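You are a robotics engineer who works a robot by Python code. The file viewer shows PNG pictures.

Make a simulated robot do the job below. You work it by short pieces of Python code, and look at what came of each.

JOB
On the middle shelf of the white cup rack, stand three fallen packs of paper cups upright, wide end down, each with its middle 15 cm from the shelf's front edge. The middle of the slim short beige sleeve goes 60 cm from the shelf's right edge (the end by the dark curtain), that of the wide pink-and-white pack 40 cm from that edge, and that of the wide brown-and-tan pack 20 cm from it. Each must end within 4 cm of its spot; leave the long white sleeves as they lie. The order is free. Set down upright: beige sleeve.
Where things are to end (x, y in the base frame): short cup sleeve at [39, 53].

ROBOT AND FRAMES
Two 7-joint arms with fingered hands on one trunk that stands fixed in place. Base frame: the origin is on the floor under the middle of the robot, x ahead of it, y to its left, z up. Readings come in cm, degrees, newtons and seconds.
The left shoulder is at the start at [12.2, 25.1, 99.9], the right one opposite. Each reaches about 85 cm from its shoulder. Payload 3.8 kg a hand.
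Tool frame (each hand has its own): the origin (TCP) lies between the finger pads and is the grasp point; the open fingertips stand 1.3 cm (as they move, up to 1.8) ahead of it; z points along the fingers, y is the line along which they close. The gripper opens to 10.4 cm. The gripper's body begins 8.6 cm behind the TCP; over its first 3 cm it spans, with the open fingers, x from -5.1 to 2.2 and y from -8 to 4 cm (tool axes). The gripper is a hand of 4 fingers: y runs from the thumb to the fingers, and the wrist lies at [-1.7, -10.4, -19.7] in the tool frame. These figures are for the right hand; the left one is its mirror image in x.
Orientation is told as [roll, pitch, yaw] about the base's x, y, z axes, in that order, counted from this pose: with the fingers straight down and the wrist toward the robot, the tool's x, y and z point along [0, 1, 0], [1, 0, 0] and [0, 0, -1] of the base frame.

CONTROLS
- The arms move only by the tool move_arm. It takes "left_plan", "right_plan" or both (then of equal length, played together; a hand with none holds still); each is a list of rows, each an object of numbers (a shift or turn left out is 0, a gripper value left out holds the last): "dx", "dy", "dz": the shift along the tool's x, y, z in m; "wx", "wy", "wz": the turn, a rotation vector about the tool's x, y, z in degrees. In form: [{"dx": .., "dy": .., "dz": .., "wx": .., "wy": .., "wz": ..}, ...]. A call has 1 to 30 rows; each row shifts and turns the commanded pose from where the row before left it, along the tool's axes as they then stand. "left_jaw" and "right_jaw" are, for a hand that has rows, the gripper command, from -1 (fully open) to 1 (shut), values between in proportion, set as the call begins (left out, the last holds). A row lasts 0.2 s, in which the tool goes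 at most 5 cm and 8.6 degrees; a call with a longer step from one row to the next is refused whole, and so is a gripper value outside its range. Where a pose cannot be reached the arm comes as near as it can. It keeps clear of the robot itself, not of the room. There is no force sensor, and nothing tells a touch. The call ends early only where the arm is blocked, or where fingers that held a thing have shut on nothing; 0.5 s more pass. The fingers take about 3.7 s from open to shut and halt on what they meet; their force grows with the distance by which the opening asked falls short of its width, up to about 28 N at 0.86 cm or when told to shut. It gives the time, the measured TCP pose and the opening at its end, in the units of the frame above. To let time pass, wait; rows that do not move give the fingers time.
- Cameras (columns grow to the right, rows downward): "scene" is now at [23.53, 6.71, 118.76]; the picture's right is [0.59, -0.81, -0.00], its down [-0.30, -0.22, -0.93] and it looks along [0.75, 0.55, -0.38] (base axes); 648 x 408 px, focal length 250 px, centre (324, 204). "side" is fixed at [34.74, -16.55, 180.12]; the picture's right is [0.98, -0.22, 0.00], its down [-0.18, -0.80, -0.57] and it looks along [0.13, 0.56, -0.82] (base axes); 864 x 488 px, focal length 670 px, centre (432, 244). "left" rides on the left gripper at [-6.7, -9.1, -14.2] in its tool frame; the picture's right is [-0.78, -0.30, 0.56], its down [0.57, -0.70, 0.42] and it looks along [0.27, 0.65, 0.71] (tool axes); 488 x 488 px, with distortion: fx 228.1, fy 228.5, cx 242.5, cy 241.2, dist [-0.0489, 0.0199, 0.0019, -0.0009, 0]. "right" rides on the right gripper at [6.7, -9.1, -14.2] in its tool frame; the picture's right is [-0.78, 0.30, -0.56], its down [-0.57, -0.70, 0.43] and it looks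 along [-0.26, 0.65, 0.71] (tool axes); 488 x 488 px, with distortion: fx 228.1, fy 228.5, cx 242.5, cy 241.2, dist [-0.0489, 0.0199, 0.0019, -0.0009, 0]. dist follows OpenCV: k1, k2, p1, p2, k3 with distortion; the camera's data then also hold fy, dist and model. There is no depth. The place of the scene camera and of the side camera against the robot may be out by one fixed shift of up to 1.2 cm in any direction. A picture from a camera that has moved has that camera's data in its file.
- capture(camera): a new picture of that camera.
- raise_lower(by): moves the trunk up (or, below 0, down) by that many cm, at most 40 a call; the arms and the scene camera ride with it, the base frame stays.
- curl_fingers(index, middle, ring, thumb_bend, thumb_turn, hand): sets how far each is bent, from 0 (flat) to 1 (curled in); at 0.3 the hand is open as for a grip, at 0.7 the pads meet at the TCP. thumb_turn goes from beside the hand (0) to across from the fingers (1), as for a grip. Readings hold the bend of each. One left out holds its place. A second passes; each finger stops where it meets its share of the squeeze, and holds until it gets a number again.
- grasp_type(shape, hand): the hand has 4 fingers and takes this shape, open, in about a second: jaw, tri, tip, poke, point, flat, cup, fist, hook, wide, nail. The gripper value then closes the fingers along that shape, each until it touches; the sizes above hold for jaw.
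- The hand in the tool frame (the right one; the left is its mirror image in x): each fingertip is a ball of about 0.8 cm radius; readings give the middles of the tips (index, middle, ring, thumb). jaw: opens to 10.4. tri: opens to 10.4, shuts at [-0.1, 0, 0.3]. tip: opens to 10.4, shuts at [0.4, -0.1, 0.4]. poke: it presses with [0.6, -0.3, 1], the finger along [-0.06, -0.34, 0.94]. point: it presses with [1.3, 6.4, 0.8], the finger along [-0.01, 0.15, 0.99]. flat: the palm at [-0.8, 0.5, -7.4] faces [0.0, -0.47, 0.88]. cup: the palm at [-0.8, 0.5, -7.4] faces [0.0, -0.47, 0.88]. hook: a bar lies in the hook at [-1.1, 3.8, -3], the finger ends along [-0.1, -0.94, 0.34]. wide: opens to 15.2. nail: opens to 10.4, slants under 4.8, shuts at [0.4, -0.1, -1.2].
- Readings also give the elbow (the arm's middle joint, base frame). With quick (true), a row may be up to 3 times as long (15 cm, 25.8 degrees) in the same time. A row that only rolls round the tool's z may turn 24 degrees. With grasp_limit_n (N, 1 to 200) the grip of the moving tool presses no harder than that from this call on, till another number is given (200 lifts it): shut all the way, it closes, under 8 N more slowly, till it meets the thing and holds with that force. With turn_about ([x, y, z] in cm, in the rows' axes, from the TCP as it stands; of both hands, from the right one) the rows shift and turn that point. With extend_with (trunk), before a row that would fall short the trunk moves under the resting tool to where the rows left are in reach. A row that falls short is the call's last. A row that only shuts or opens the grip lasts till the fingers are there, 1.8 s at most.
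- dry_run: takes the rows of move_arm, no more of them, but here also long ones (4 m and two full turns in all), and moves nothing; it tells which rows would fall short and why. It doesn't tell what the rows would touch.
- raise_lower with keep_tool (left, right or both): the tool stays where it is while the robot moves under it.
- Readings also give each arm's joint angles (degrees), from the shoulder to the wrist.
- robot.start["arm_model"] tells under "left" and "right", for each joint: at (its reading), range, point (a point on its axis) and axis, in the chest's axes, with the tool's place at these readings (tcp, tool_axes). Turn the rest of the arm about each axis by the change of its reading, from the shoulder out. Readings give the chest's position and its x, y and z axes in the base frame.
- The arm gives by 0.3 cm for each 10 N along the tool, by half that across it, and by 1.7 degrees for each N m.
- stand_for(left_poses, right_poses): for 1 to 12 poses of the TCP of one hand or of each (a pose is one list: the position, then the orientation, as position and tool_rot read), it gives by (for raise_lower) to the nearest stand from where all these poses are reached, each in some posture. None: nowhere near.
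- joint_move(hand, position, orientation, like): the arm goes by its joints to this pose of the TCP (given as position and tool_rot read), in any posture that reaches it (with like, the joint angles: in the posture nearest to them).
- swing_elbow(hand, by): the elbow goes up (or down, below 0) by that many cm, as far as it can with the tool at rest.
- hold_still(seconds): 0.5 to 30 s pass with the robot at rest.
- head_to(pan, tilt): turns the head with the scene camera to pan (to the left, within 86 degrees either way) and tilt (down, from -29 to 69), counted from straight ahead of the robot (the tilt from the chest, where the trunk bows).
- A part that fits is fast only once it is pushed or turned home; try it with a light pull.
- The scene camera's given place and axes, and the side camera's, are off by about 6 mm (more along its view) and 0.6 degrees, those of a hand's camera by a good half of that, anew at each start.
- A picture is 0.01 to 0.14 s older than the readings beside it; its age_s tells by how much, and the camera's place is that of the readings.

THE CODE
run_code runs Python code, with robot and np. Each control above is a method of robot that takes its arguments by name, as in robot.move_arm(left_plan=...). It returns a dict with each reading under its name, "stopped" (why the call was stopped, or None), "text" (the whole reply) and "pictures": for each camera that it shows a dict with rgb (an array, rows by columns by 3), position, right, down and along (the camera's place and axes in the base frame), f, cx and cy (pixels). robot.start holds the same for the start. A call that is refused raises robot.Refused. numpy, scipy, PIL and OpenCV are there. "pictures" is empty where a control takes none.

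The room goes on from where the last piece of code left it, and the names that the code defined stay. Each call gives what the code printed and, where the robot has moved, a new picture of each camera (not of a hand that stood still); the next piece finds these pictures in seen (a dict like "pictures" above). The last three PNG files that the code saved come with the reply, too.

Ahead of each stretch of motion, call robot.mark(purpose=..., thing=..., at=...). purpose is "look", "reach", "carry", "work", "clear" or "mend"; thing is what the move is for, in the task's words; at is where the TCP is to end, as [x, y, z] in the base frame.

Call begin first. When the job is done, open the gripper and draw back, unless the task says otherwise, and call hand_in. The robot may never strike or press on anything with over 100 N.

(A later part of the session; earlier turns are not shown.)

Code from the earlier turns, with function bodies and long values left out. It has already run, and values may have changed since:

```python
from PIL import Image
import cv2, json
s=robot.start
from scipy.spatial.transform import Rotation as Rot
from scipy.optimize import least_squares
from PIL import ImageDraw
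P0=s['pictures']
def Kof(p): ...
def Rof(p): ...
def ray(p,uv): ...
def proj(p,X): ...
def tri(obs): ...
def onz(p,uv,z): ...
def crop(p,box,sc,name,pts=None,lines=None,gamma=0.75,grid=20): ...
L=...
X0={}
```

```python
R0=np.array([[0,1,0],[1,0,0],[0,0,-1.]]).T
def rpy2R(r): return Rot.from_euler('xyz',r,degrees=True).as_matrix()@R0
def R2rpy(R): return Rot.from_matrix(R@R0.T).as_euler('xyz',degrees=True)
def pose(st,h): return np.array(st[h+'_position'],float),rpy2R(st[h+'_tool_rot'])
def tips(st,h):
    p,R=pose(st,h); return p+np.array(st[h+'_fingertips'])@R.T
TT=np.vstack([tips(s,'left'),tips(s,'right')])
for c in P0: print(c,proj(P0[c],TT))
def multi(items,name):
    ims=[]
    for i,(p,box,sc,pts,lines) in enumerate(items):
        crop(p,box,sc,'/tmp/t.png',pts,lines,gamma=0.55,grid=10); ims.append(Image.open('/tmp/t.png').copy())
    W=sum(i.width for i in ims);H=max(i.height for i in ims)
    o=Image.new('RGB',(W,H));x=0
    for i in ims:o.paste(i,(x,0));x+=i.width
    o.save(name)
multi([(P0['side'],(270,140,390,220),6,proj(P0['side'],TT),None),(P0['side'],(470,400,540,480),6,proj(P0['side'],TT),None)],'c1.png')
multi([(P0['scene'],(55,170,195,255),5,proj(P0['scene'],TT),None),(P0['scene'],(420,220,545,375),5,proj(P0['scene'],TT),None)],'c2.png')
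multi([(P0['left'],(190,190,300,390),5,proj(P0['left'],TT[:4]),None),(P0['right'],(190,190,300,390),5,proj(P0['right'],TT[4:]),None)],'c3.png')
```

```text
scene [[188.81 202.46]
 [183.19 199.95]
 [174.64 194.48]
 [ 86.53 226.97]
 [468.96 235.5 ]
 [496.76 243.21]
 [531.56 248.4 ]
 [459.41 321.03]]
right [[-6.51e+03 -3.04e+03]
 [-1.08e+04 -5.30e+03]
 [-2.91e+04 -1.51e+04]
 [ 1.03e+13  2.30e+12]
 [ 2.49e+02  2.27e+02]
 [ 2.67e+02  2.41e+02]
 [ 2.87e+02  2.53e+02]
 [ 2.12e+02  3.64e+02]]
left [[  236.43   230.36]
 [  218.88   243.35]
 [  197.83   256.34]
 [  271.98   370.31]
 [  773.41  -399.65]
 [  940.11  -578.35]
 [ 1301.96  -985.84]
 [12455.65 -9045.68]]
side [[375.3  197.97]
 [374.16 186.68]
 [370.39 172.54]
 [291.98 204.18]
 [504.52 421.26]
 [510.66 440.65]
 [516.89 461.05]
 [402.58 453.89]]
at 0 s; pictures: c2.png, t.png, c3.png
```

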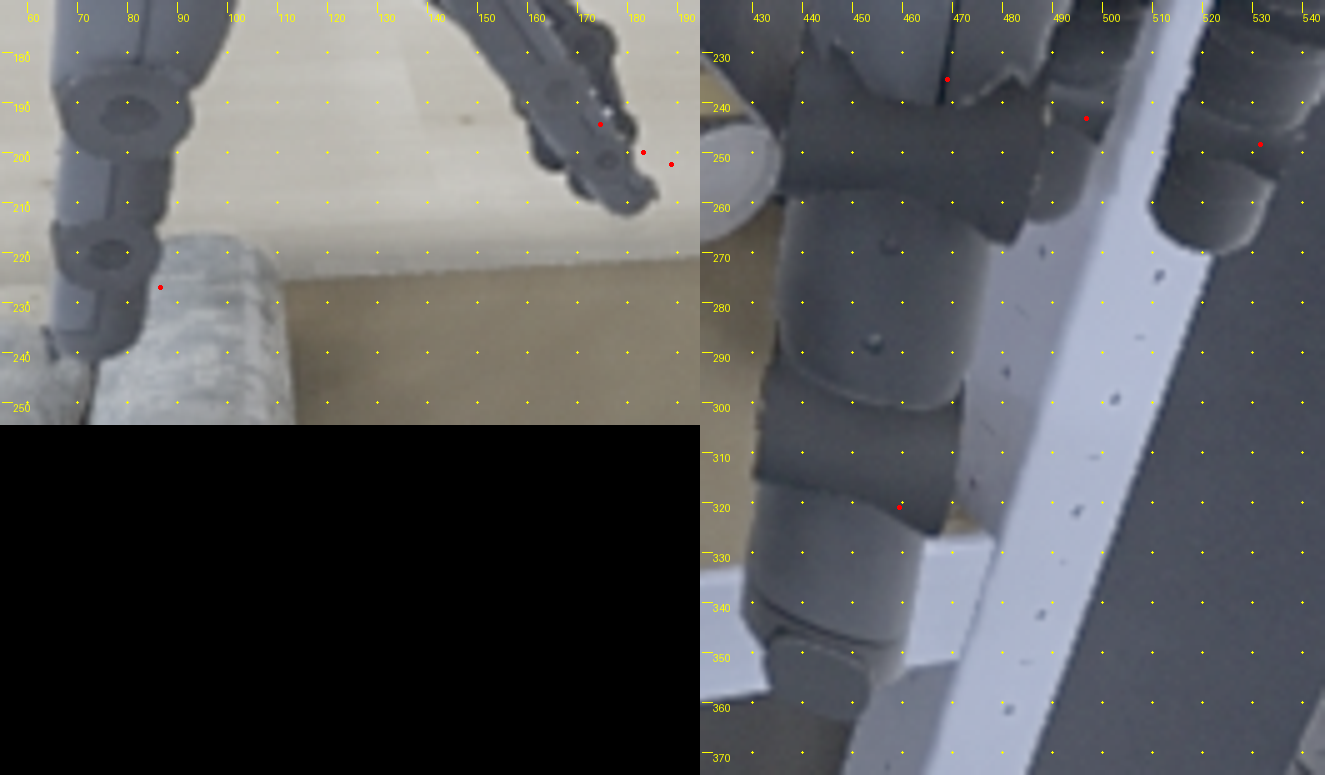

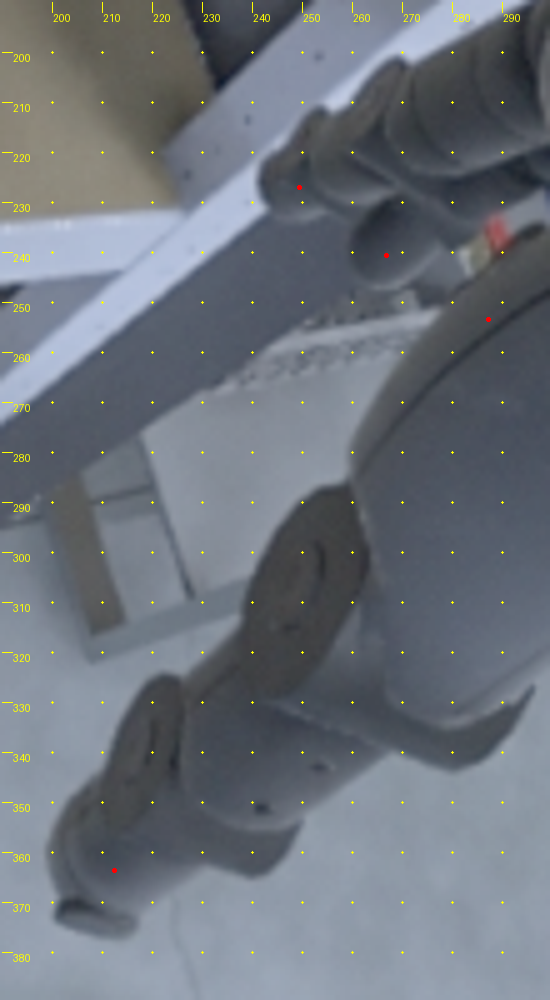

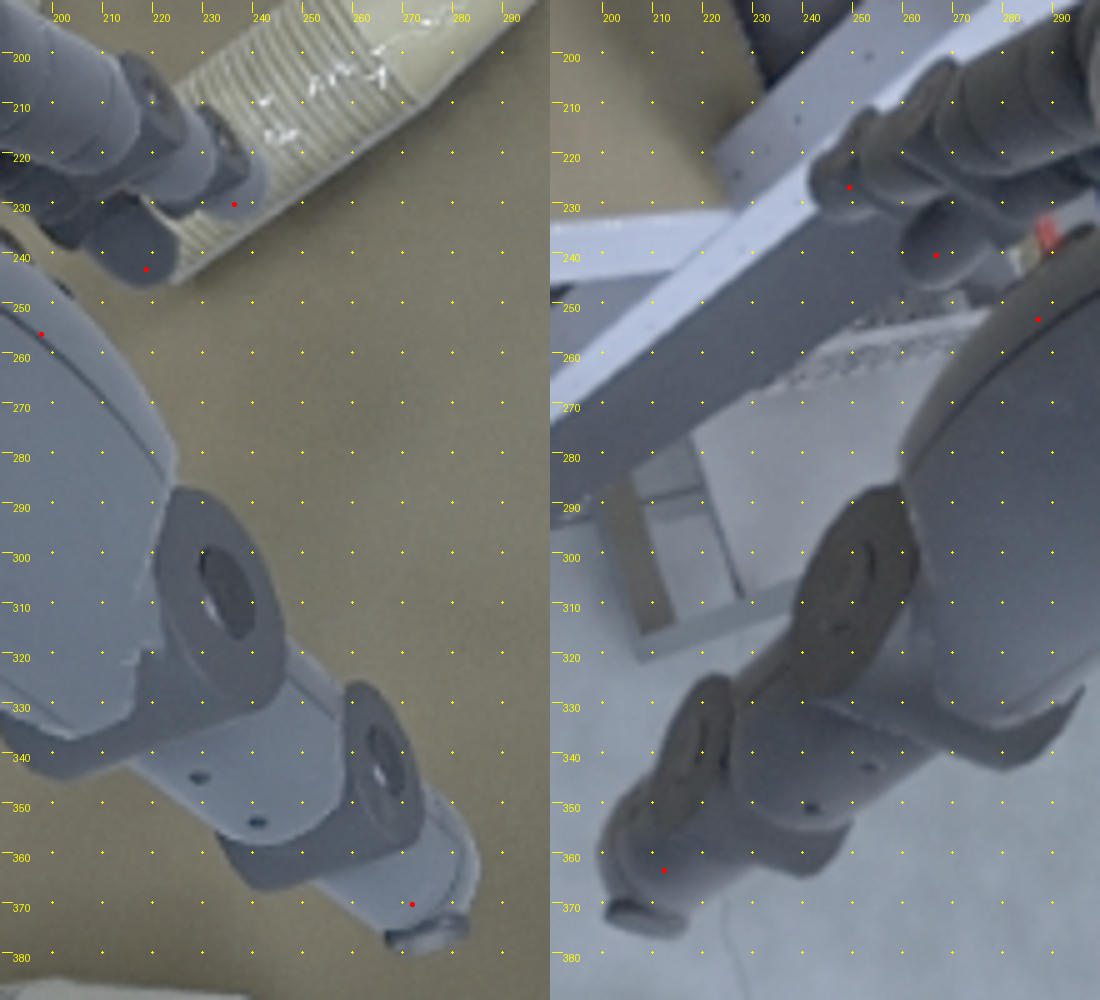

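View /workdir/runs/start0/c1.png

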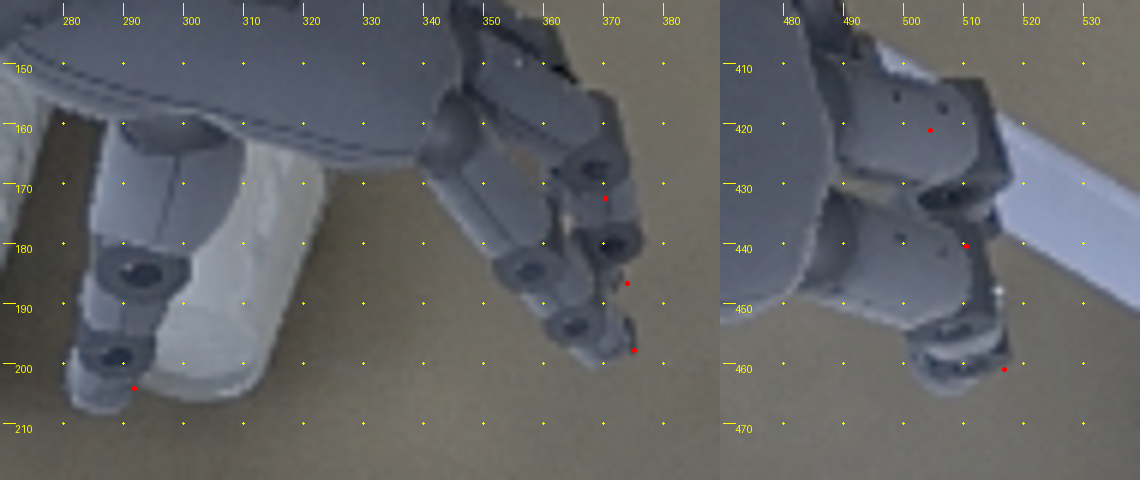

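```python
known=[('side',0,(369.5,195.5)),('side',3,(286.3,203)),('side',6,(508.5,458)),
('scene',0,(179.5,207)),('scene',3,(75.5,235.5)),('scene',5,(488,255)),('scene',6,(521,260)),('scene',7,(445,346)),
('left',0,(235,226)),('left',1,(217,239.5)),('left',3,(273,365)),('right',4,(249,226)),('right',5,(267,239.5)),('right',7,(211,363))]
cams=['side','scene','left','right']
def corr(p,d):
    q=dict(p);R=Rof(p); q['position']=np.array(p['position'],float)+R.T@d[:3]
    R2=Rot.from_rotvec(np.radians(d[3:6])).as_matrix()@R
    q['right'],q['down'],q['along']=R2
    if 'dist' not in p: q['cx']=p['cx']-.5;q['cy']=p['cy']-.5
    return q
names=[k for k in L if k!='knot']
def res(x):
    D={c:x[6*i:6*i+6] for i,c in enumerate(cams)}; Q={c:corr(P0[c],D[c]) for c in cams}
    r=[]
    for c in cams:
        sp,sr=(0.9,0.5) if c in('side','scene') else (0.25,0.3)
        r+=list(D[c][:3]/sp)+list(D[c][3:]/sr)
    for c,i,uv in known: r+=list((proj(Q[c],TT[i])[0]-uv)/(4 if (c=='scene' and i==7) else 2))
    for j,k in enumerate(names):
        X=x[24+3*j:27+3*j]
        for c,uv in L[k].items(): r+=list((proj(Q[c],X)[0]-uv)/0.7)
    return np.array(r)
x0=np.r_[np.zeros(24),np.concatenate([X0[k] for k in names])]
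o=least_squares(res,x0,loss='soft_l1')
DC={c:o.x[6*i:6*i+6] for i,c in enumerate(cams)}; print(DC)
Q0={c:corr(P0[c],DC[c]) for c in cams}
for k in names:
    X,e=tri([(Q0[c],uv) for c,uv in L[k].items()]); X0[k]=X; print(k,X,np.round(e,1).tolist())
print([np.round(proj(Q0[c],TT[i])[0]-uv,1) for c,i,uv in known])
```

```text
{'side': array([ 0.44,  0.29, -0.29, -0.02, -0.19,  0.24]), 'scene': array([ 0.92, -0.86,  0.44, -0.35, -0.37,  0.17]), 'left': array([-0.03,  0.26, -0.  ,  0.23, -0.05,  0.3 ]), 'right': array([ 0.09, -0.02, -0.07,  0.24,  0.29,  0.03])}
beige_end [60.63 36.12 86.36] [[-0.1, 0.2], [0.3, -0.1], [-0.5, -0.1], [-0.1, 0.1]]
pink_end [67.37 23.92 86.21] [[-0.4, -0.1], [0.1, -0.3], [0.3, 0.6], [-0.4, 0.2]]
brown_end [79.11 16.96 86.02] [[-0.3, -0.6], [0.0, 0.3], [0.5, -0.0], [-0.0, 0.2]]
pink_smiley [70.09 29.41 89.97] [[0.2, 0.2], [-0.1, 0.1], [-0.3, -0.2], [0.0, -0.2]]
pink_dot [67.69 27.62 89.08] [[0.1, 0.2], [0.1, 0.1], [-0.3, -0.3], [0.1, -0.0]]
brown_dot [79.88 20.45 89.94] [[-0.2, 0.0], [0.1, 0.1], [0.2, -0.3], [-0.0, 0.2]]
post_back [105.2   40.26  82.16] [[0.0, -0.9], [0.0, 0.3], [0.2, -0.1]]
post_front [67.78  3.67 82.58] [[-0.0, -0.2], [-0.6, 0.2], [-0.2, -0.6], [0.1, 0.7]]
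hole [27.15 43.6  79.3 ] [[0.1, -0.0], [0.2, -0.1], [0.2, 0.3]]
post_in [70.02  5.94 82.55] [[-0.0, 0.1], [-0.1, -0.1]]
white_end [28.97 61.99 86.5 ] [[-0.1, 0.0], [-0.0, -0.1]]
[array([0.4, 0.1]), array([ 0.4, -1.6]), array([ 0.4, -0.4]), array([-0.9,  1.6]), array([-4. , -0.6]), array([-0.9,  0. ]), array([0.8, 1.1]), array([-0.5, -4.2]), array([1.7, 0.7]), array([2. , 0.2]), array([-1.4,  0.2]), array([0.6, 0.3]), array([-0. ,  0.3]), array([ 1.3, -1.1])]
at 0 s; pictures: none, as the robot has not moved
```

```python
ZS=82.5
fr=[('side',(86,166)),('side',(214,241)),('side',(439,372)),('side',(620,480)),('scene',(0,392.5)),('scene',(220,361.5)),('scene',(428,333)),('right',(0,249.5)),('right',(227,231.5)),('left',(420,66)),('left',(384.5,279))]
F=np.array([onz(Q0[c],uv,ZS) for c,uv in fr]);print(F)
rt=[('side',(758,244)),('side',(708,360)),('left',(238,113.5)),('left',(400,59)),('left',(332,82)),('right',(233,207)),('right',(217,166)),('right',(187,86))]
Rr=np.array([onz(Q0[c],uv,ZS) for c,uv in rt]);print(Rr)
c=F.mean(0);u=np.linalg.svd(F-c)[2][0];u*=np.sign(u[1]);v=np.array([u[1],-u[0],0]);print(u,v,np.degrees(np.arctan2(v[1],v[0])))
O=c+u*((Rr-c)@u).mean();O[2]=0;print(O)
def toS(X): X=np.array(X,float)-O; return np.stack([X@u,X@v,X[...,2]],-1)
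def frS(a,b,z): return O+a*u+b*v+np.array([0,0,z])
print(toS(F),toS(Rr))
for a in(60,40,20):print(a,frS(a,15,ZS))
for k in X0: print(k,toS(X0[k]))
print('back',toS([onz(Q0['scene'],(120,225),ZS),onz(Q0['scene'],(375,211),ZS),onz(Q0['side'],(440,95),ZS)]))
print('left',toS([onz(Q0['side'],(90,139),ZS),onz(Q0['side'],(245,18),ZS),onz(Q0['side'],(97,155),ZS)]))
def onb(p,uv,b):
    o,r=ray(p,uv); return toS(o+r*(b-(o-O)@v)/(r@v))
for uv in [(818,241),(862,184),(622,150),(770,150),(262,0),(440,72),(440,15)]: print(uv,onb(Q0['side'],uv,0))
for uv in [(80,0),(255,12)]: print(uv,onb(Q0['scene'],uv,0),onb(Q0['scene'],uv,50))
print('shoulders',toS([[12.2,25.1,99.9],[12.2,-25.1,99.9],[0,0,0],[23.5,6.7,118]]))
print(toS([s['left_position'],s['right_position'],s['left_elbow'],s['right_elbow']]))
```

```text
[[-10.73  81.99  82.5 ]
 [ 12.74  58.68  82.5 ]
 [ 46.28  25.55  82.5 ]
 [ 67.83   3.78  82.5 ]
 [ 16.58  55.12  82.5 ]
 [ 36.94  34.87  82.5 ]
 [ 61.28  10.44  82.5 ]
 [ 41.9   29.84  82.5 ]
 [ 68.01   3.54  82.5 ]
 [ 67.95   3.88  82.5 ]
 [ 36.06  35.51  82.5 ]]
[[107.42  37.29  82.5 ]
 [ 88.54  18.35  82.5 ]
 [107.53  36.58  82.5 ]
 [ 73.86   3.4   82.5 ]
 [ 84.27  13.7   82.5 ]
 [ 75.85   5.05  82.5 ]
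 [ 84.75  14.25  82.5 ]
 [106.64  36.13  82.5 ]]
[-0.71  0.71  0.  ] [0.71 0.71 0.  ] 45.12013508710206
[71.18  0.59  0.  ]
[[115.49  -0.12  82.5 ]
 [ 82.4   -0.07  82.5 ]
 [ 35.26   0.12  82.5 ]
 [  4.63  -0.11  82.5 ]
 [ 77.17   0.12  82.5 ]
 [ 48.45   0.13  82.5 ]
 [ 13.97  -0.    82.5 ]
 [ 41.39   0.06  82.5 ]
 [  4.33  -0.15  82.5 ]
 [  4.61   0.05  82.5 ]
 [ 49.53  -0.04  82.5 ]] [[ 0.23 51.58 82.5 ]
 [ 0.24 24.83 82.5 ]
 [-0.36 51.15 82.5 ]
 [ 0.09  3.89 82.5 ]
 [-0.02 18.53 82.5 ]
 [-0.16  6.45 82.5 ]
 [ 0.03 19.25 82.5 ]
 [-0.05 50.21 82.5 ]]
60 [39.25 53.55 82.5 ]
40 [53.42 39.44 82.5 ]
20 [67.6  25.33 82.5 ]
beige_end [32.56 17.73 86.36]
pink_end [19.17 13.84 86.21]
brown_end [ 5.94 17.2  86.02]
pink_smiley [21.11 19.65 89.97]
pink_dot [21.55 16.69 89.08]
brown_dot [ 7.85 20.22 89.94]
post_back [ 3.89 52.11 82.16]
post_front [ 4.58 -0.22 82.58]
hole [61.55 -0.6  79.3 ]
post_in [ 4.6   2.97 82.55]
white_end [73.24 13.72 86.5 ]
knot [ 32.89  48.64 106.73]
back [[90.87 53.64 82.5 ]
 [ 4.66 52.38 82.5 ]
 [68.4  53.64 82.5 ]]
left [[120.43   5.22  82.5 ]
 [120.32  51.17  82.5 ]
 [115.92   3.    82.5 ]]
(818, 241) [  4.52  -0.   141.55]
(862, 184) [  4.66  -0.   147.7 ]
(622, 150) [ 19.6   -0.   142.21]
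(770, 150) [ 10.42  -0.   147.51]
(262, 0) [ 55.77  -0.   141.77]
(440, 72) [ 36.09  -0.   142.24]
(440, 15) [ 36.2   -0.   147.83]
(80, 0) [ 53.25  -0.   127.4 ] [ 81.43  50.   141.36]
(255, 12) [ 38.97  -0.   127.26] [ 42.27  50.   140.98]
shoulders [[ 59.09 -24.25  99.9 ]
 [ 23.67 -59.82  99.9 ]
 [ 50.03 -50.64   0.  ]
 [ 38.1  -29.31 118.  ]]
[[ 58.46   6.4  104.66]
 [ 24.6  -15.67 107.34]
 [ 82.24  -1.81  98.76]
 [  6.66 -38.78 117.76]]
at 0 s; pictures: none, as the robot has not moved
```

```python
RW=np.array([v,u,[0,0,1.]]).T   # W frame: X depth, Y from right edge
OW=O.copy()
def toW(X): return (np.array(X,float)-OW)@RW
def frW(X): return np.array(X,float)@RW.T+OW
def rings(e,ax,sh,n=48):
    # e narrow end centre, ax toward wide end ; sh=(r,R,Lcone,L)
    ax=ax/np.linalg.norm(ax); a=np.cross(ax,[0.3,0.1,1]);a/=np.linalg.norm(a);b=np.cross(ax,a)
    t=np.linspace(0,2*np.pi,n+1);C=np.outer(np.cos(t),a)+np.outer(np.sin(t),b)
    r,R,Lc,Lt=sh
    return [e+r*C,e+ax*Lc+R*C,e+ax*Lt+R*C]
def hull(p,rg):
    uv=proj(p,np.vstack(rg)); 
    from scipy.spatial import ConvexHull
    return ConvexHull(uv),uv
def sdist(p,rg,pts):
    h,_=hull(p,rg); return (np.array(pts)@h.equations[:,:2].T+h.equations[:,2]).max(1)
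def cv(box,sc,pts): return [(box[0]+x/sc-.5,box[1]+y/sc-.5) for x,y in pts]
sd=lambda p:cv((440,150),3,p); sc_=lambda p:cv((220,170),4,p); ri=lambda p:cv((0,0),4,p); le=lambda p:cv((180,20),4,p)
SIL={'beige':dict(side=sd([(63,133),(80,103),(135,84),(172,100),(205,188),(236,275),(255,398),(240,424),(195,435),(168,420),(118,318),(90,225)]),
 scene=sc_([(80,275),(95,235),(135,216),(215,247),(295,281),(380,334),(391,365),(375,405),(345,423),(240,389),(160,345),(92,305)]),
 right=ri([(2,238),(145,338),(315,503),(322,530),(290,585),(245,600),(120,533),(10,470)]),
 left=le([(432,580),(490,655),(385,765),(290,832),(185,905),(303,655),(190,742)])),
'pink':dict(side=sd([(482,307),(515,298),(575,320),(630,380),(575,485),(462,622),(440,628),(385,605),(346,555),(420,402),(450,355)]),
 scene=sc_([(486,240),(505,197),(560,177),(605,195),(648,275),(681,390),(660,432),(610,449),(562,425),(508,315)]),
 right=ri([(486,390),(505,350),(565,330),(630,350),(667,400),(684,500),(690,660),(670,690),(615,703),(560,690),(540,655),(500,505)]),
 left=le([(297,425),(320,355),(420,336),(600,331),(623,390),(600,478),(430,508),(335,510),(305,475)])),
'brown':dict(side=sd([(657,370),(710,350),(780,362),(833,405),(808,525),(742,685),(705,698),(640,682),(600,648),(625,485)]),
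 scene=sc_([(622,200),(645,168),(690,152),(720,165),(775,208),(855,305),(862,340),(830,385),(790,395),(760,378),(680,312)]),
 right=ri([(675,395),(705,368),(750,358),(795,378),(835,470),(879,620),(860,660),(810,679),(772,660),(705,545)]),
 left=le([(317,300),(325,260),(430,221),(590,188),(605,230),(607,300)]))}
ENDS={k:L[k+'_end'] for k in SIL}
def axis(yaw,pit): 
    y,p=np.radians([yaw,pit]); return RW@np.array([np.cos(y)*np.cos(p),np.sin(y)*np.cos(p),np.sin(p)])
FIT={}
for k,y0 in [('beige',45),('pink',0),('brown',10)]:
    def f(x):
        rg=rings(x[:3],axis(x[3],x[4]),x[5:9]); r=[sdist(Q0[c],rg,pts) for c,pts in SIL[k].items()]
        r+=[proj(Q0[c],x[:3])[0]-uv for c,uv in ENDS[k].items()]
        return np.concatenate(r)
    o=least_squares(f,np.r_[X0[k+'_end'],y0,0,3,4.5,9,17],loss='soft_l1',diff_step=1e-4,x_scale=[1,1,1,5,5,1,1,1,1]);x=o.x;FIT[k]=x
    ax=axis(x[3],x[4]);print(k,'narrow',toW(x[:3]),'wide',toW(x[:3]+ax*x[8]),'yaw,pitch',x[3:5],'shape',x[5:],'rms',np.sqrt((o.fun**2).mean()))
def ol(p):
    return [proj(p,r) for x in FIT.values() for r in rings(x[:3],axis(x[3],x[4]),x[5:9])]
crop(Q0['side'],(440,150,760,400),4,'c1.png',lines=ol(Q0['side']))
crop(Q0['left'],(180,40,360,260),5,'c2.png',lines=ol(Q0['left']))
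```

```text
beige narrow [17.73 32.49 86.3 ] wide [32.65 46.97 86.38] yaw,pitch [44.15  0.2 ] shape [ 2.51  3.52  7.27 20.79] rms 0.4041502174004189
pink narrow [13.76 19.15 86.21] wide [29.81 18.14 87.88] yaw,pitch [-3.57  5.94] shape [ 3.45  4.57  9.87 16.17] rms 0.3401156750975736
brown narrow [17.08  5.9  86.05] wide [32.93  8.26 87.63] yaw,pitch [8.44 5.64] shape [ 3.48  4.69 10.17 16.1 ] rms 0.4377397674257127
at 0 s; pictures: c1.png, c2.png
```

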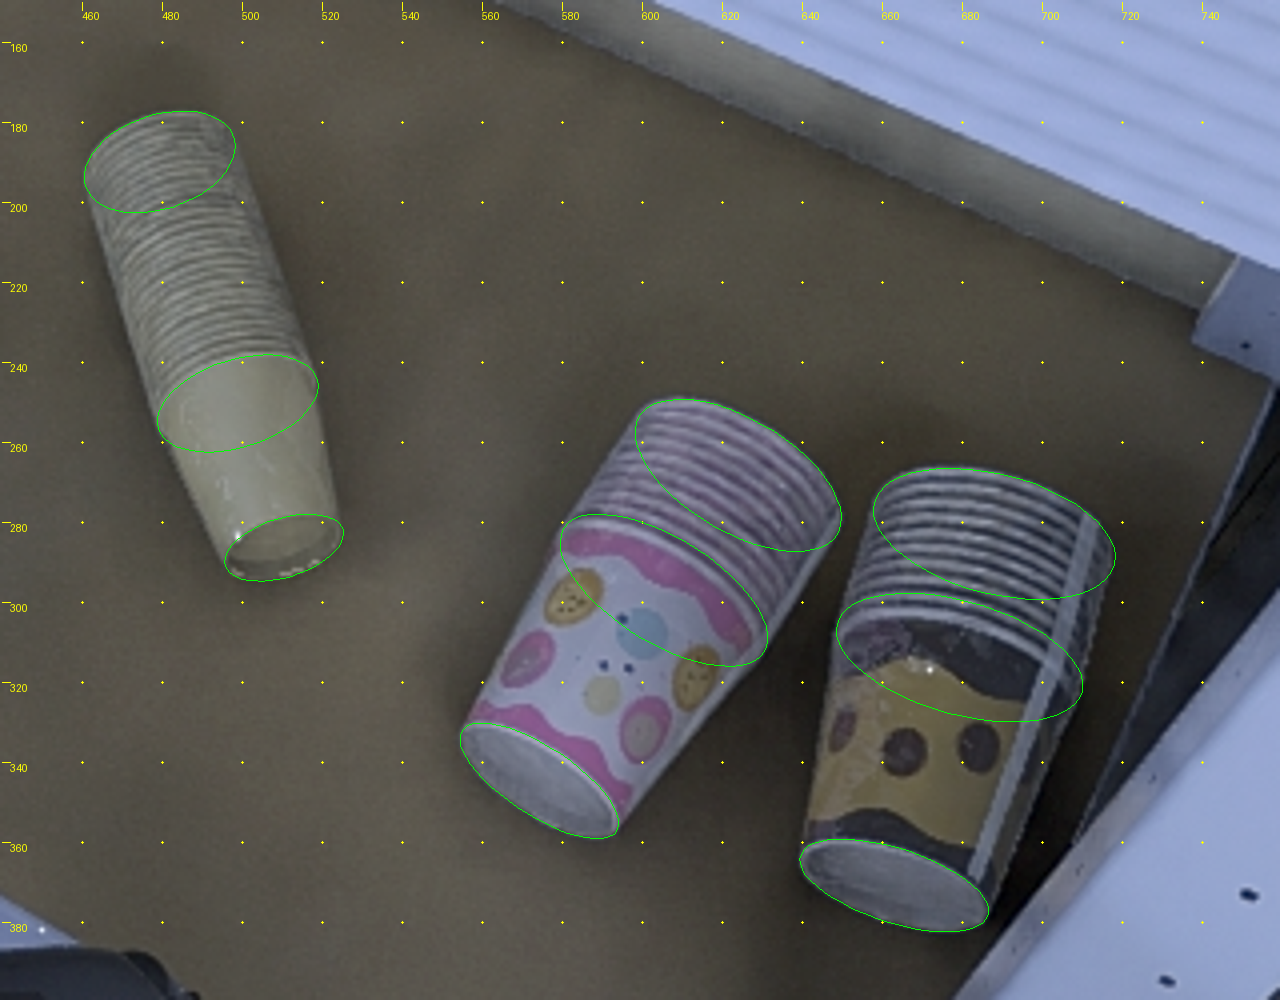

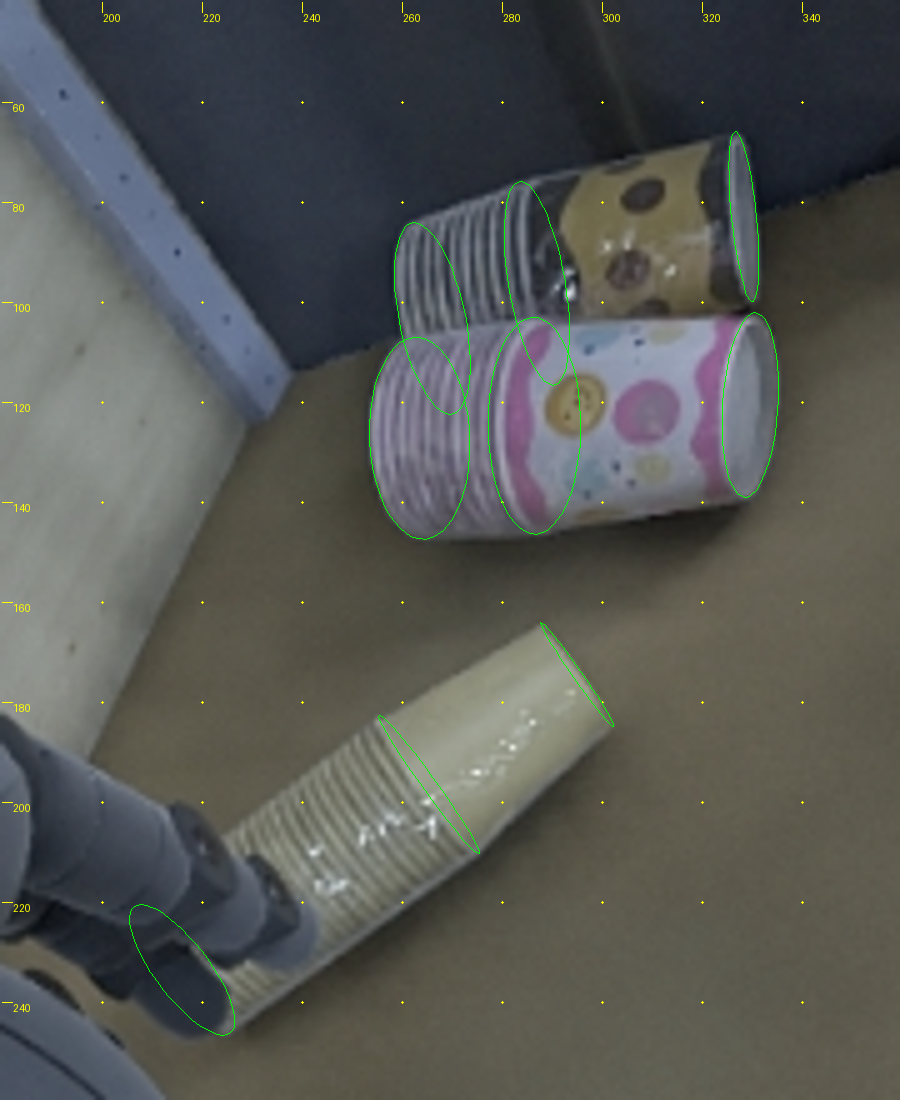

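```python
ZS=82.7
AM=s['arm_model']
def fk(q,st,h='left'):
    m=AM[h];R=np.eye(3);t=np.zeros(3);pts=[]
    for i in range(7):
        p=np.array(m['point'][i]);a=np.array(m['axis'][i]);a=a/np.linalg.norm(a)
        pts.append(R@p+t)
        Ri=Rot.from_rotvec(a*np.radians(q[i]-m['at'][i])).as_matrix()
        t=t+R@(p-Ri@p);R=R@Ri
    C=np.array(st['chest axes']).T;c=np.array(st['chest position'])
    return c+C@(R@np.array(m['tcp'])+t),C@R@np.array(m['tool_axes']).T,c+np.array(pts)@C.T
print(fk(s['left_joint angles'],s)); print(toW(fk(s['right_joint angles'],s,'right')[2]),toW(TT[4:]))
RNG=np.array(AM['left']['range'])
def swivel(pts):
    S,E,Wr=pts[1],pts[3],pts[5];n=(Wr-S)/np.linalg.norm(Wr-S)
    d=np.array([0,0,-1.]);d-=n*(d@n);d/=np.linalg.norm(d);l=np.cross(n,d)
    return np.degrees(np.arctan2((E-S)@l,(E-S)@d))
print('swivel',swivel(fk(s['left_joint angles'],s)[2]))
def ik(p,R,sw,st,q0):
    def f(q):
        a,b,pts=fk(q,st); return np.r_[a-p,Rot.from_matrix(b@R.T).as_rotvec()*30,(swivel(pts)-sw)*.2]
    o=least_squares(f,q0); return o.x,np.linalg.norm(o.fun)
def grasp(x,s0,al,be=0,deep=0.5):
    a=axis(x[3],x[4]);y=np.cross(a,[0,0,1]);y/=np.linalg.norm(y);n=np.cross(a,y)
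    B=np.radians(be);y,n=np.cos(B)*y-np.sin(B)*n,np.cos(B)*n+np.sin(B)*y
    z=np.cos(np.radians(al))*a+np.sin(np.radians(al))*n
    return x[:3]+a*s0+n*deep,np.array([np.cross(y,z),y,z]).T
def place(x,s0,al,Y,yaw,deep=0.5):
    a=np.array([0,0,-1.]);n=axis(yaw,0);y=np.cross(n,a)
    z=np.cos(np.radians(al))*a+np.sin(np.radians(al))*n
    return frW([15,Y,ZS+x[8]-s0])+n*deep,np.array([np.cross(y,z),y,z]).T
def show(nm,p,R,st=s,sws=(20,50,80,110)):
    for sw in sws:
        q,e=ik(p,R,sw,st,[30,40,50,90,90,-60,20]);pts=fk(q,st)[2]
        print(nm,'sw',sw,np.round(q),'ok' if np.all((q>RNG[:,0])&(q<RNG[:,1])) and e<.1 else 'NO','E',np.round(toW(pts[3])),'W',np.round(toW(pts[5])))
for k,s0,Y in [('beige',10,60),('pink',5,40),('brown',6,20)]:
    for al in (60,80):
        show(f'{k} pick {al}',*grasp(FIT[k],s0,al))
        for yaw in (-60,-90): show(f'   place {al} yaw{yaw}',*place(FIT[k],s0,al,Y,yaw),sws=(20,60))
```

```text
(array([ 33.93,  45.98, 104.89]), array([[ 0.,  1.,  0.],
       [ 1., -0.,  0.],
       [ 0.,  0., -1.]]), array([[ 12.22,  18.04,  99.83],
       [ 12.21,  24.94,  99.83],
       [ 11.69,  34.53,  98.71],
       [ 11.69,  57.3 ,  98.79],
       [ 15.8 ,  56.04, 107.78],
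       [ 23.46,  47.64, 124.54],
       [ 26.77,  47.64, 120.14]]))
[[-54.97  28.45  99.83]
 [-59.86  23.58  99.84]
 [-54.03  17.73 104.87]
 [-38.94   6.43 117.63]
 [-33.07  13.33 121.79]
 [-24.81  31.02 127.09]
 [-22.46  28.67 122.72]] [[-10.68  21.24 107.  ]
 [-12.23  19.61 106.92]
 [-13.97  17.95 107.3 ]
 [-19.9   28.85 107.22]]
swivel 35.45442035164147
beige pick 60 sw 20 [  55.   28.    2.  110.    5. -109.  -20.] ok E [ 1. 55. 80.] W [ 12.  41. 104.]
beige pick 60 sw 50 [  60.   52.  -19.  110.   28. -101.    6.] ok E [ 5. 65. 87.] W [ 12.  41. 104.]
beige pick 60 sw 80 [ 93.  70. -67. 110.  45. -86.  26.] ok E [ 6. 70. 98.] W [ 12.  41. 104.]
beige pick 60 sw 110 [ 152.   63. -141.  110.   58.  -66.   42.] ok E [  5.  69. 110.] W [ 12.  41. 104.]
   place 60 yaw-60 sw 20 [  5.  32.  72. 145.  51. -94.  79.] NO E [-13.  76.  74.] W [ -3.  70. 102.]
   place 60 yaw-60 sw 60 [-40.  41.  83. 145.  54. -63. 103.] NO E [-21.  88.  87.] W [ -3.  70. 102.]
   place 60 yaw-90 sw 20 [  4.  38.  77. 124.  82. -91.  53.] ok E [-12.  78.  77.] W [  5.  77. 102.]
   place 60 yaw-90 sw 60 [-41.  44.  85. 124. 100. -55.  52.] ok E [-19.  89.  88.] W [  5.  77. 102.]
beige pick 80 sw 20 [  57.   35.    7.  103.   28. -109.   -8.] ok E [ 3. 58. 82.] W [ 16.  46. 105.]
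beige pick 80 sw 50 [ 59.  57. -14. 103.  49. -94.  12.] ok E [ 5. 68. 89.] W [ 16.  46. 105.]
beige pick 80 sw 80 [ 96.  75. -68. 103.  66. -73.  25.] ok E [ 5. 73. 99.] W [ 16.  46. 105.]
beige pick 80 sw 110 [ 162.   66. -152.  103.   79.  -50.   33.] NO E [  3.  72. 110.] W [ 16.  46. 105.]
   place 80 yaw-60 sw 20 [  1.  17.  72. 145.  55. -68.  77.] NO E [-21.  73.  71.] W [-4. 71. 95.]
   place 80 yaw-60 sw 60 [-37.  29.  72. 145.  43. -38. 109.] NO E [-26.  87.  83.] W [-4. 71. 95.]
   place 80 yaw-90 sw 20 [  2.  29.  76. 121.  92. -77.  51.] ok E [-16.  76.  73.] W [ 5. 79. 95.]
   place 80 yaw-90 sw 60 [-37.  37.  76. 121. 115. -42.  42.] ok E [-22.  87.  85.] W [ 5. 79. 95.]
pink pick 60 sw 20 [ 64.  18. -11. 100.  25. -93. -43.] ok E [-0. 48. 81.] W [  9.  30. 103.]
pink pick 60 sw 50 [ 74.  38. -36. 100.  42. -79. -24.] ok E [ 5. 55. 88.] W [  9.  30. 103.]
pink pick 60 sw 80 [ 99.  51. -75. 100.  55. -62.  -7.] ok E [ 8. 59. 98.] W [  9.  30. 103.]
pink pick 60 sw 110 [ -48.  132.   59.  100.  244.   41. -172.] NO E [  7.  59. 109.] W [  9.  30. 103.]
   place 60 yaw-60 sw 20 [  37.   28.   14.  147.    7. -108.   92.] NO E [-4. 61. 75.] W [ -3.  50. 102.]
   place 60 yaw-60 sw 60 [ 29.  64.   4. 147.  23. -97. 131.] NO E [ 0. 75. 87.] W [ -3.  50. 102.]
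   place 60 yaw-90 sw 20 [ 29.  35.  34. 135.  51. -90.  74.] ok E [-5. 67. 76.] W [  5.  57. 102.]
   place 60 yaw-90 sw 60 [ -5.  64.  42. 135.  57. -59.  98.] ok E [-5. 82. 88.] W [  5.  57. 102.]
pink pick 80 sw 20 [ 73.  20. -11.  84.  41. -98. -37.] ok E [ 2. 47. 86.] W [ 16.  29. 106.]
pink pick 80 sw 50 [ 82.  38. -38.  84.  62. -82. -24.] ok E [ 6. 54. 91.] W [ 16.  29. 106.]
pink pick 80 sw 80 [104.  48. -77.  84.  82. -62. -17.] ok E [  8.  58. 100.] W [ 16.  29. 106.]
pink pick 80 sw 110 [-48. 135.  60.  84. 105. -42. -19.] ok E [  7.  58. 109.] W [ 16.  29. 106.]
   place 80 yaw-60 sw 20 [ 19.  22.  19. 149.   1. -77. 103.] NO E [-12.  65.  70.] W [-4. 51. 96.]
   place 80 yaw-60 sw 60 [  6.  58.  12. 149.  -1. -77. 144.] NO E [-5. 78. 83.] W [-4. 51. 96.]
   place 80 yaw-90 sw 20 [ 17.  27.  39. 135.  56. -66.  75.] ok E [-11.  68.  72.] W [ 5. 59. 96.]
   place 80 yaw-90 sw 60 [-13.  55.  41. 135.  49. -35. 104.] ok E [-9. 83. 84.] W [ 5. 59. 96.]
brown pick 60 sw 20 [ 82.   5. -20.  61.   9. -76. -34.] ok E [-2. 39. 89.] W [ 12.  16. 103.]
brown pick 60 sw 50 [ 90.  17. -48.  61.  30. -70. -18.] ok E [ 3. 42. 93.] W [ 12.  16. 103.]
brown pick 60 sw 80 [104.  24. -79.  61.  50. -60.  -5.] ok E [ 5. 44. 99.] W [ 12.  16. 103.]
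brown pick 60 sw 110 [ 120.   22. -111.   61.   70.  -46.    5.] ok E [  4.  44. 106.] W [ 12.  16. 103.]
   place 60 yaw-60 sw 20 [  55.   11.  -18.  120.  -20. -101.  101.] ok E [-5. 47. 77.] W [ -3.  30. 101.]
   place 60 yaw-60 sw 60 [  75.   39.  -50.  120.    7. -105.  137.] ok E [ 6. 55. 88.] W [ -3.  30. 101.]
   place 60 yaw-90 sw 20 [ 51.  21.  -4. 120.  19. -85.  83.] ok E [-2. 53. 77.] W [  5.  37. 101.]
   place 60 yaw-90 sw 60 [ 65.  53. -36. 120.  30. -70. 116.] ok E [ 5. 64. 88.] W [  5.  37. 101.]
brown pick 80 sw 20 [ 93.   7. -19.  42.  28. -76. -33.] ok E [ 0. 38. 95.] W [ 18.  17. 106.]
brown pick 80 sw 50 [ 98.  15. -48.  42.  53. -69. -24.] ok E [ 2. 41. 98.] W [ 18.  17. 106.]
brown pick 80 sw 80 [108.  20. -79.  42.  79. -59. -19.] ok E [  3.  42. 101.] W [ 18.  17. 106.]
brown pick 80 sw 110 [ 118.   19. -111.   42.  108.  -48.  -20.] ok E [  3.  42. 106.] W [ 18.  17. 106.]
   place 80 yaw-60 sw 20 [ 43.  13. -18. 123. -29. -78. 118.] ok E [-8. 52. 73.] W [-4. 31. 95.]
   place 80 yaw-60 sw 60 [ 64.  41. -50. 123. -14. -92. 151.] ok E [ 4. 58. 84.] W [-4. 31. 95.]
   place 80 yaw-90 sw 20 [ 38.  21.  -1. 122.  20. -59.  92.] ok E [-6. 57. 73.] W [ 5. 39. 95.]
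   place 80 yaw-90 sw 60 [ 49.  53. -30. 122.  12. -49. 135.] ok E [ 3. 67. 84.] W [ 5. 39. 95.]
at 0 s; pictures: none, as the robot has not moved
```

```python
def pl(p,R): return [float(a) for a in np.r_[p,R2rpy(R)]]
import time
for k,s0,Y in [('beige',10,60),('pink',5,40),('brown',6,20)]:
    for al in (40,60,80):
        t=time.time()
        r=robot.stand_for(left_poses=[pl(*grasp(FIT[k],s0,al))]); r2=robot.stand_for(right_poses=[pl(*grasp(FIT[k],s0,al))])
        print(k,al,r['text'],'|',r2['text'],time.time()-t)
print({a:b for a,b in r2.items() if a!='pictures'})
def rel(p0,R0_,p1,R1):
    d=R0_.T@(p1-p0)/100;w=Rot.from_matrix(R0_.T@R1).as_rotvec(degrees=True)
    return dict(zip(['dx','dy','dz','wx','wy','wz'],[float(a) for a in np.r_[d,w]]))
r=robot.dry_run(left_plan=[rel(*pose(s,'left'),*grasp(FIT['beige'],10,80))]);print({a:b for a,b in r.items() if a!='pictures'})
```

```text
beige 40 by: 0.0 | by: None 0.11217045783996582
beige 60 by: 0.0 | by: None 0.09653949737548828
beige 80 by: 0.0 | by: None 0.09961843490600586
pink 40 by: 0.0 | by: None 0.09548068046569824
pink 60 by: 0.0 | by: None 0.09503579139709473
pink 80 by: 0.0 | by: None 0.09465599060058594
brown 40 by: -10.0 | by: None 0.10432958602905273
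brown 60 by: -10.0 | by: None 0.08617854118347168
brown 80 by: -10.0 | by: None 0.1004183292388916
{'stopped': None, 'text': 'by: None', 'by': None}
{'stopped': None, 'text': 'every row is in reach\nleft fingertips at the last pose, as now bent (base frame): [[66.7, 44.7, 85.7], [66.9, 47.0, 86.0], [66.9, 49.3, 86.8], [54.8, 46.0, 86.0]]', 'every row is in reach': '', 'left fingertips at the last pose, as now bent (base frame)': [[66.7, 44.7, 85.7], [66.9, 47.0, 86.0], [66.9, 49.3, 86.8], [54.8, 46.0, 86.0]]}
at 0 s; pictures: scene, side
```

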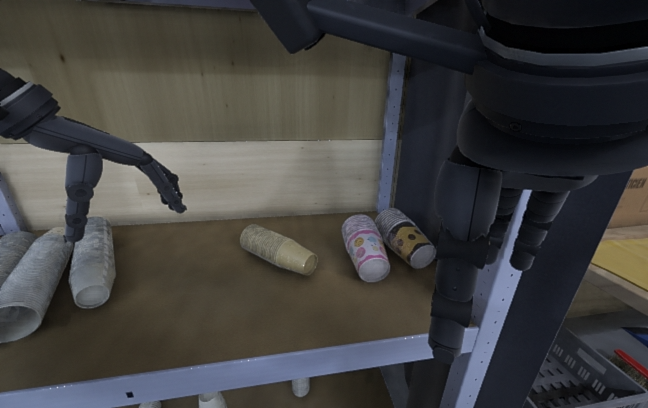

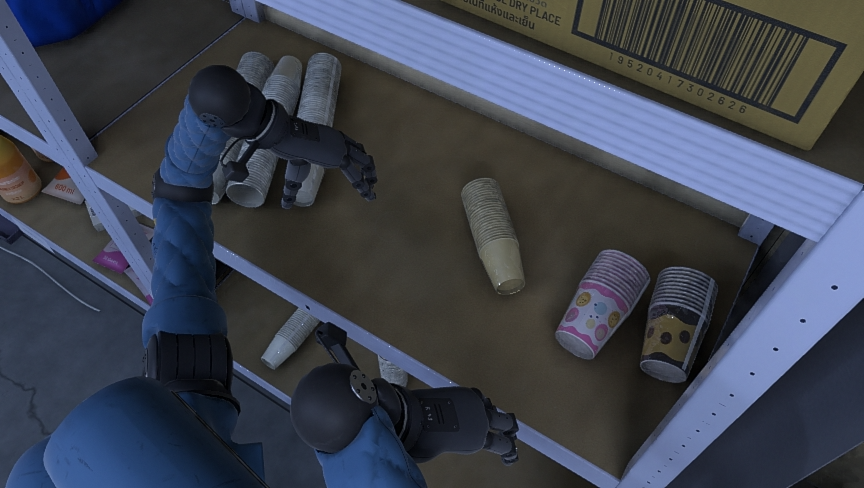

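```python
for al in (40,60,80):
  for h in ('left','right'):
    for k in ('pink','brown'):
        r=robot.dry_run(**{h+'_plan':[rel(*pose(s,h),*grasp(FIT[k],5,al))]});print(h,k,al,r['text'].split('fingertips')[0])
# reach map
for z in (80,95,110,125,140):
    out=[]
    for x in range(70,112,3):
        out.append(robot.stand_for(left_poses=[[x,25,z,0,-55,0]])['by'])
    print(z,out)
```

```text
left pink 40 every row is in reach
left 
left brown 40 left hand would fall short: row 1 (row 1: joint 1, 2 at its end (1 is at the shoulder); short by 6.1 cm and 6.0 degrees; another posture of the arm reaches the last pose; with extend_with the robot looks for a place from which the rows are in reach)
left 
right pink 40 right hand would fall short: row 1 (row 1: joint 2 at its end (1 is at the shoulder); short by 6.3 cm and 11.0 degrees; no clear posture reaches the last pose from here; it does with the tool turned by [23.0, -8.0, 18.0] degrees about the base axes; with extend_with the robot looks for a place from which the rows are in reach)
right 
right brown 40 right hand would fall short: row 1 (row 1: joint 2 at its end (1 is at the shoulder); short by 3.0 cm and 4.0 degrees; the last pose is in reach with the trunk moved by -10.0 cm; with extend_with the robot looks for a place from which the rows are in reach)
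right 
left pink 60 every row is in reach
left 
left brown 60 left hand would fall short: row 1 (row 1: joint 1, 2 at its end (1 is at the shoulder); short by 5.2 cm and 4.0 degrees; another posture of the arm reaches the last pose; with extend_with the robot looks for a place from which the rows are in reach)
left 
right pink 60 right hand would fall short: row 1 (row 1: joint 2 at its end (1 is at the shoulder); short by 12.0 cm and 17.0 degrees; no clear posture reaches the last pose from here; with extend_with the robot looks for a place from which the rows are in reach)
right 
right brown 60 right hand would fall short: row 1 (row 1: joint 2 at its end (1 is at the shoulder); short by 9.5 cm and 10.0 degrees; no clear posture reaches the last pose from here; with extend_with the robot looks for a place from which the rows are in reach)
right 
left pink 80 every row is in reach
left 
left brown 80 left hand would fall short: row 1 (row 1: joint 1, 2 at its end (1 is at the shoulder); short by 5.5 cm and 4.0 degrees; another posture of the arm reaches the last pose; with extend_with the robot looks for a place from which the rows are in reach)
left 
right pink 80 right hand would fall short: row 1 (row 1: joint 2 at its end (1 is at the shoulder); short by 17.7 cm and 22.0 degrees; no clear posture reaches the last pose from here; with extend_with the robot looks for a place from which the rows are in reach)
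right 
right brown 80 right hand would fall short: row 1 (row 1: joint 2 at its end (1 is at the shoulder); short by 17.1 cm and 14.0 degrees; no clear posture reaches the last pose from here; with extend_with the robot looks for a place from which the rows are in reach)
right 
80 [0.0, 0.0, 0.0, 0.0, -10.0, -10.0, -10.0, -10.0, -10.0, -10.0, None, None, None, None]
95 [0.0, 0.0, 0.0, 0.0, 0.0, -10.0, -10.0, -10.0, -10.0, -10.0, None, None, None, None]
110 [0.0, 0.0, 0.0, 0.0, 0.0, -10.0, -10.0, -10.0, None, None, None, None, None, None]
125 [0.0, 0.0, 0.0, 10.0, 10.0, 0.0, None, None, None, None, None, None, None, None]
140 [20.0, 30.0, 30.0, 30.0, 30.0, None, None, None, None, None, None, None, None, None]
at 0 s; pictures: scene, side
```

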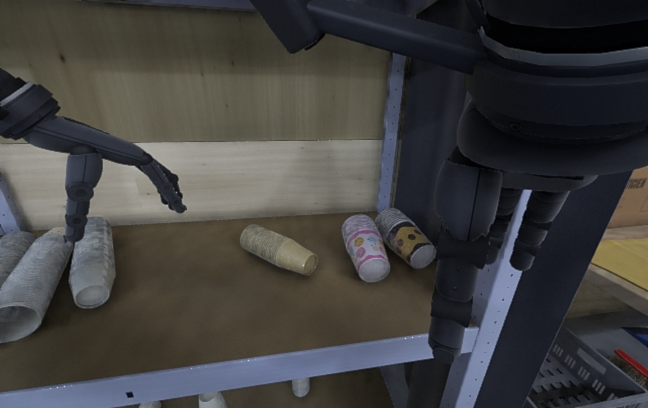

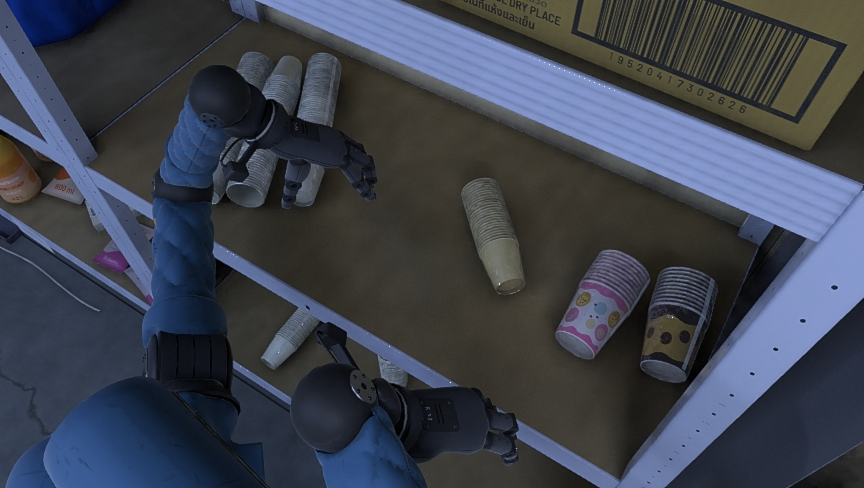

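```python
X,e=tri([(Q0['right'],(170,306)),(Q0['left'],(437.5,211))]);print('curtain corner',toW(X),e)
for uv in [(322,66),(303,196),(245,193),(287,64),(255,64),(205,195)]: print(uv,toW(onz(Q0['side'],uv,86.8)))
def enh(p,box,sc,name,lines=None):
    q=dict(p);a=cv2.GaussianBlur(p['rgb'].astype(np.float32),(0,0),0.8);q['rgb']=np.clip((a-8)*3.2,0,255).astype(np.uint8);crop(q,box,sc,name,gamma=1,lines=lines)
enh(Q0['left'],(130,0,488,240),3,'c1.png');enh(Q0['right'],(130,0,488,330),3,'c2.png');enh(Q0['side'],(600,160,864,488),3,'c3.png')
def maxx(z,by):
    lo,hi=60,100
    for i in range(7):
        m=(lo+hi)/2;b=robot.stand_for(left_poses=[[m,25,z,0,-55,0]])['by']
        if b is not None and b>=0: lo=m
        else: hi=m
    return lo,robot.stand_for(left_poses=[[lo,25,z,0,-55,0]])['by']
for z in (110,120,130,140,150):print(z,maxx(z,0))
```

```text
curtain corner [-5.48 -3.37 14.29] [array([-0.21,  0.73]), array([-0.84, -0.44])]
(322, 66) [43.75 91.36 86.8 ]
(303, 196) [14.16 72.78 86.8 ]
(245, 193) [ 9.11 81.98 86.8 ]
(287, 64) [40.3  97.91 86.8 ]
(255, 64) [ 36.69 103.54  86.8 ]
(205, 195) [ 4.91 87.69 86.8 ]
110 (82.8125, 0.0)
120 (88.75, 0.0)
130 (85.0, 10.0)
140 (83.4375, 40.0)
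150 (83.125, 50.0)
at 0 s; pictures: scene, side, c1.png, c2.png, c3.png
```

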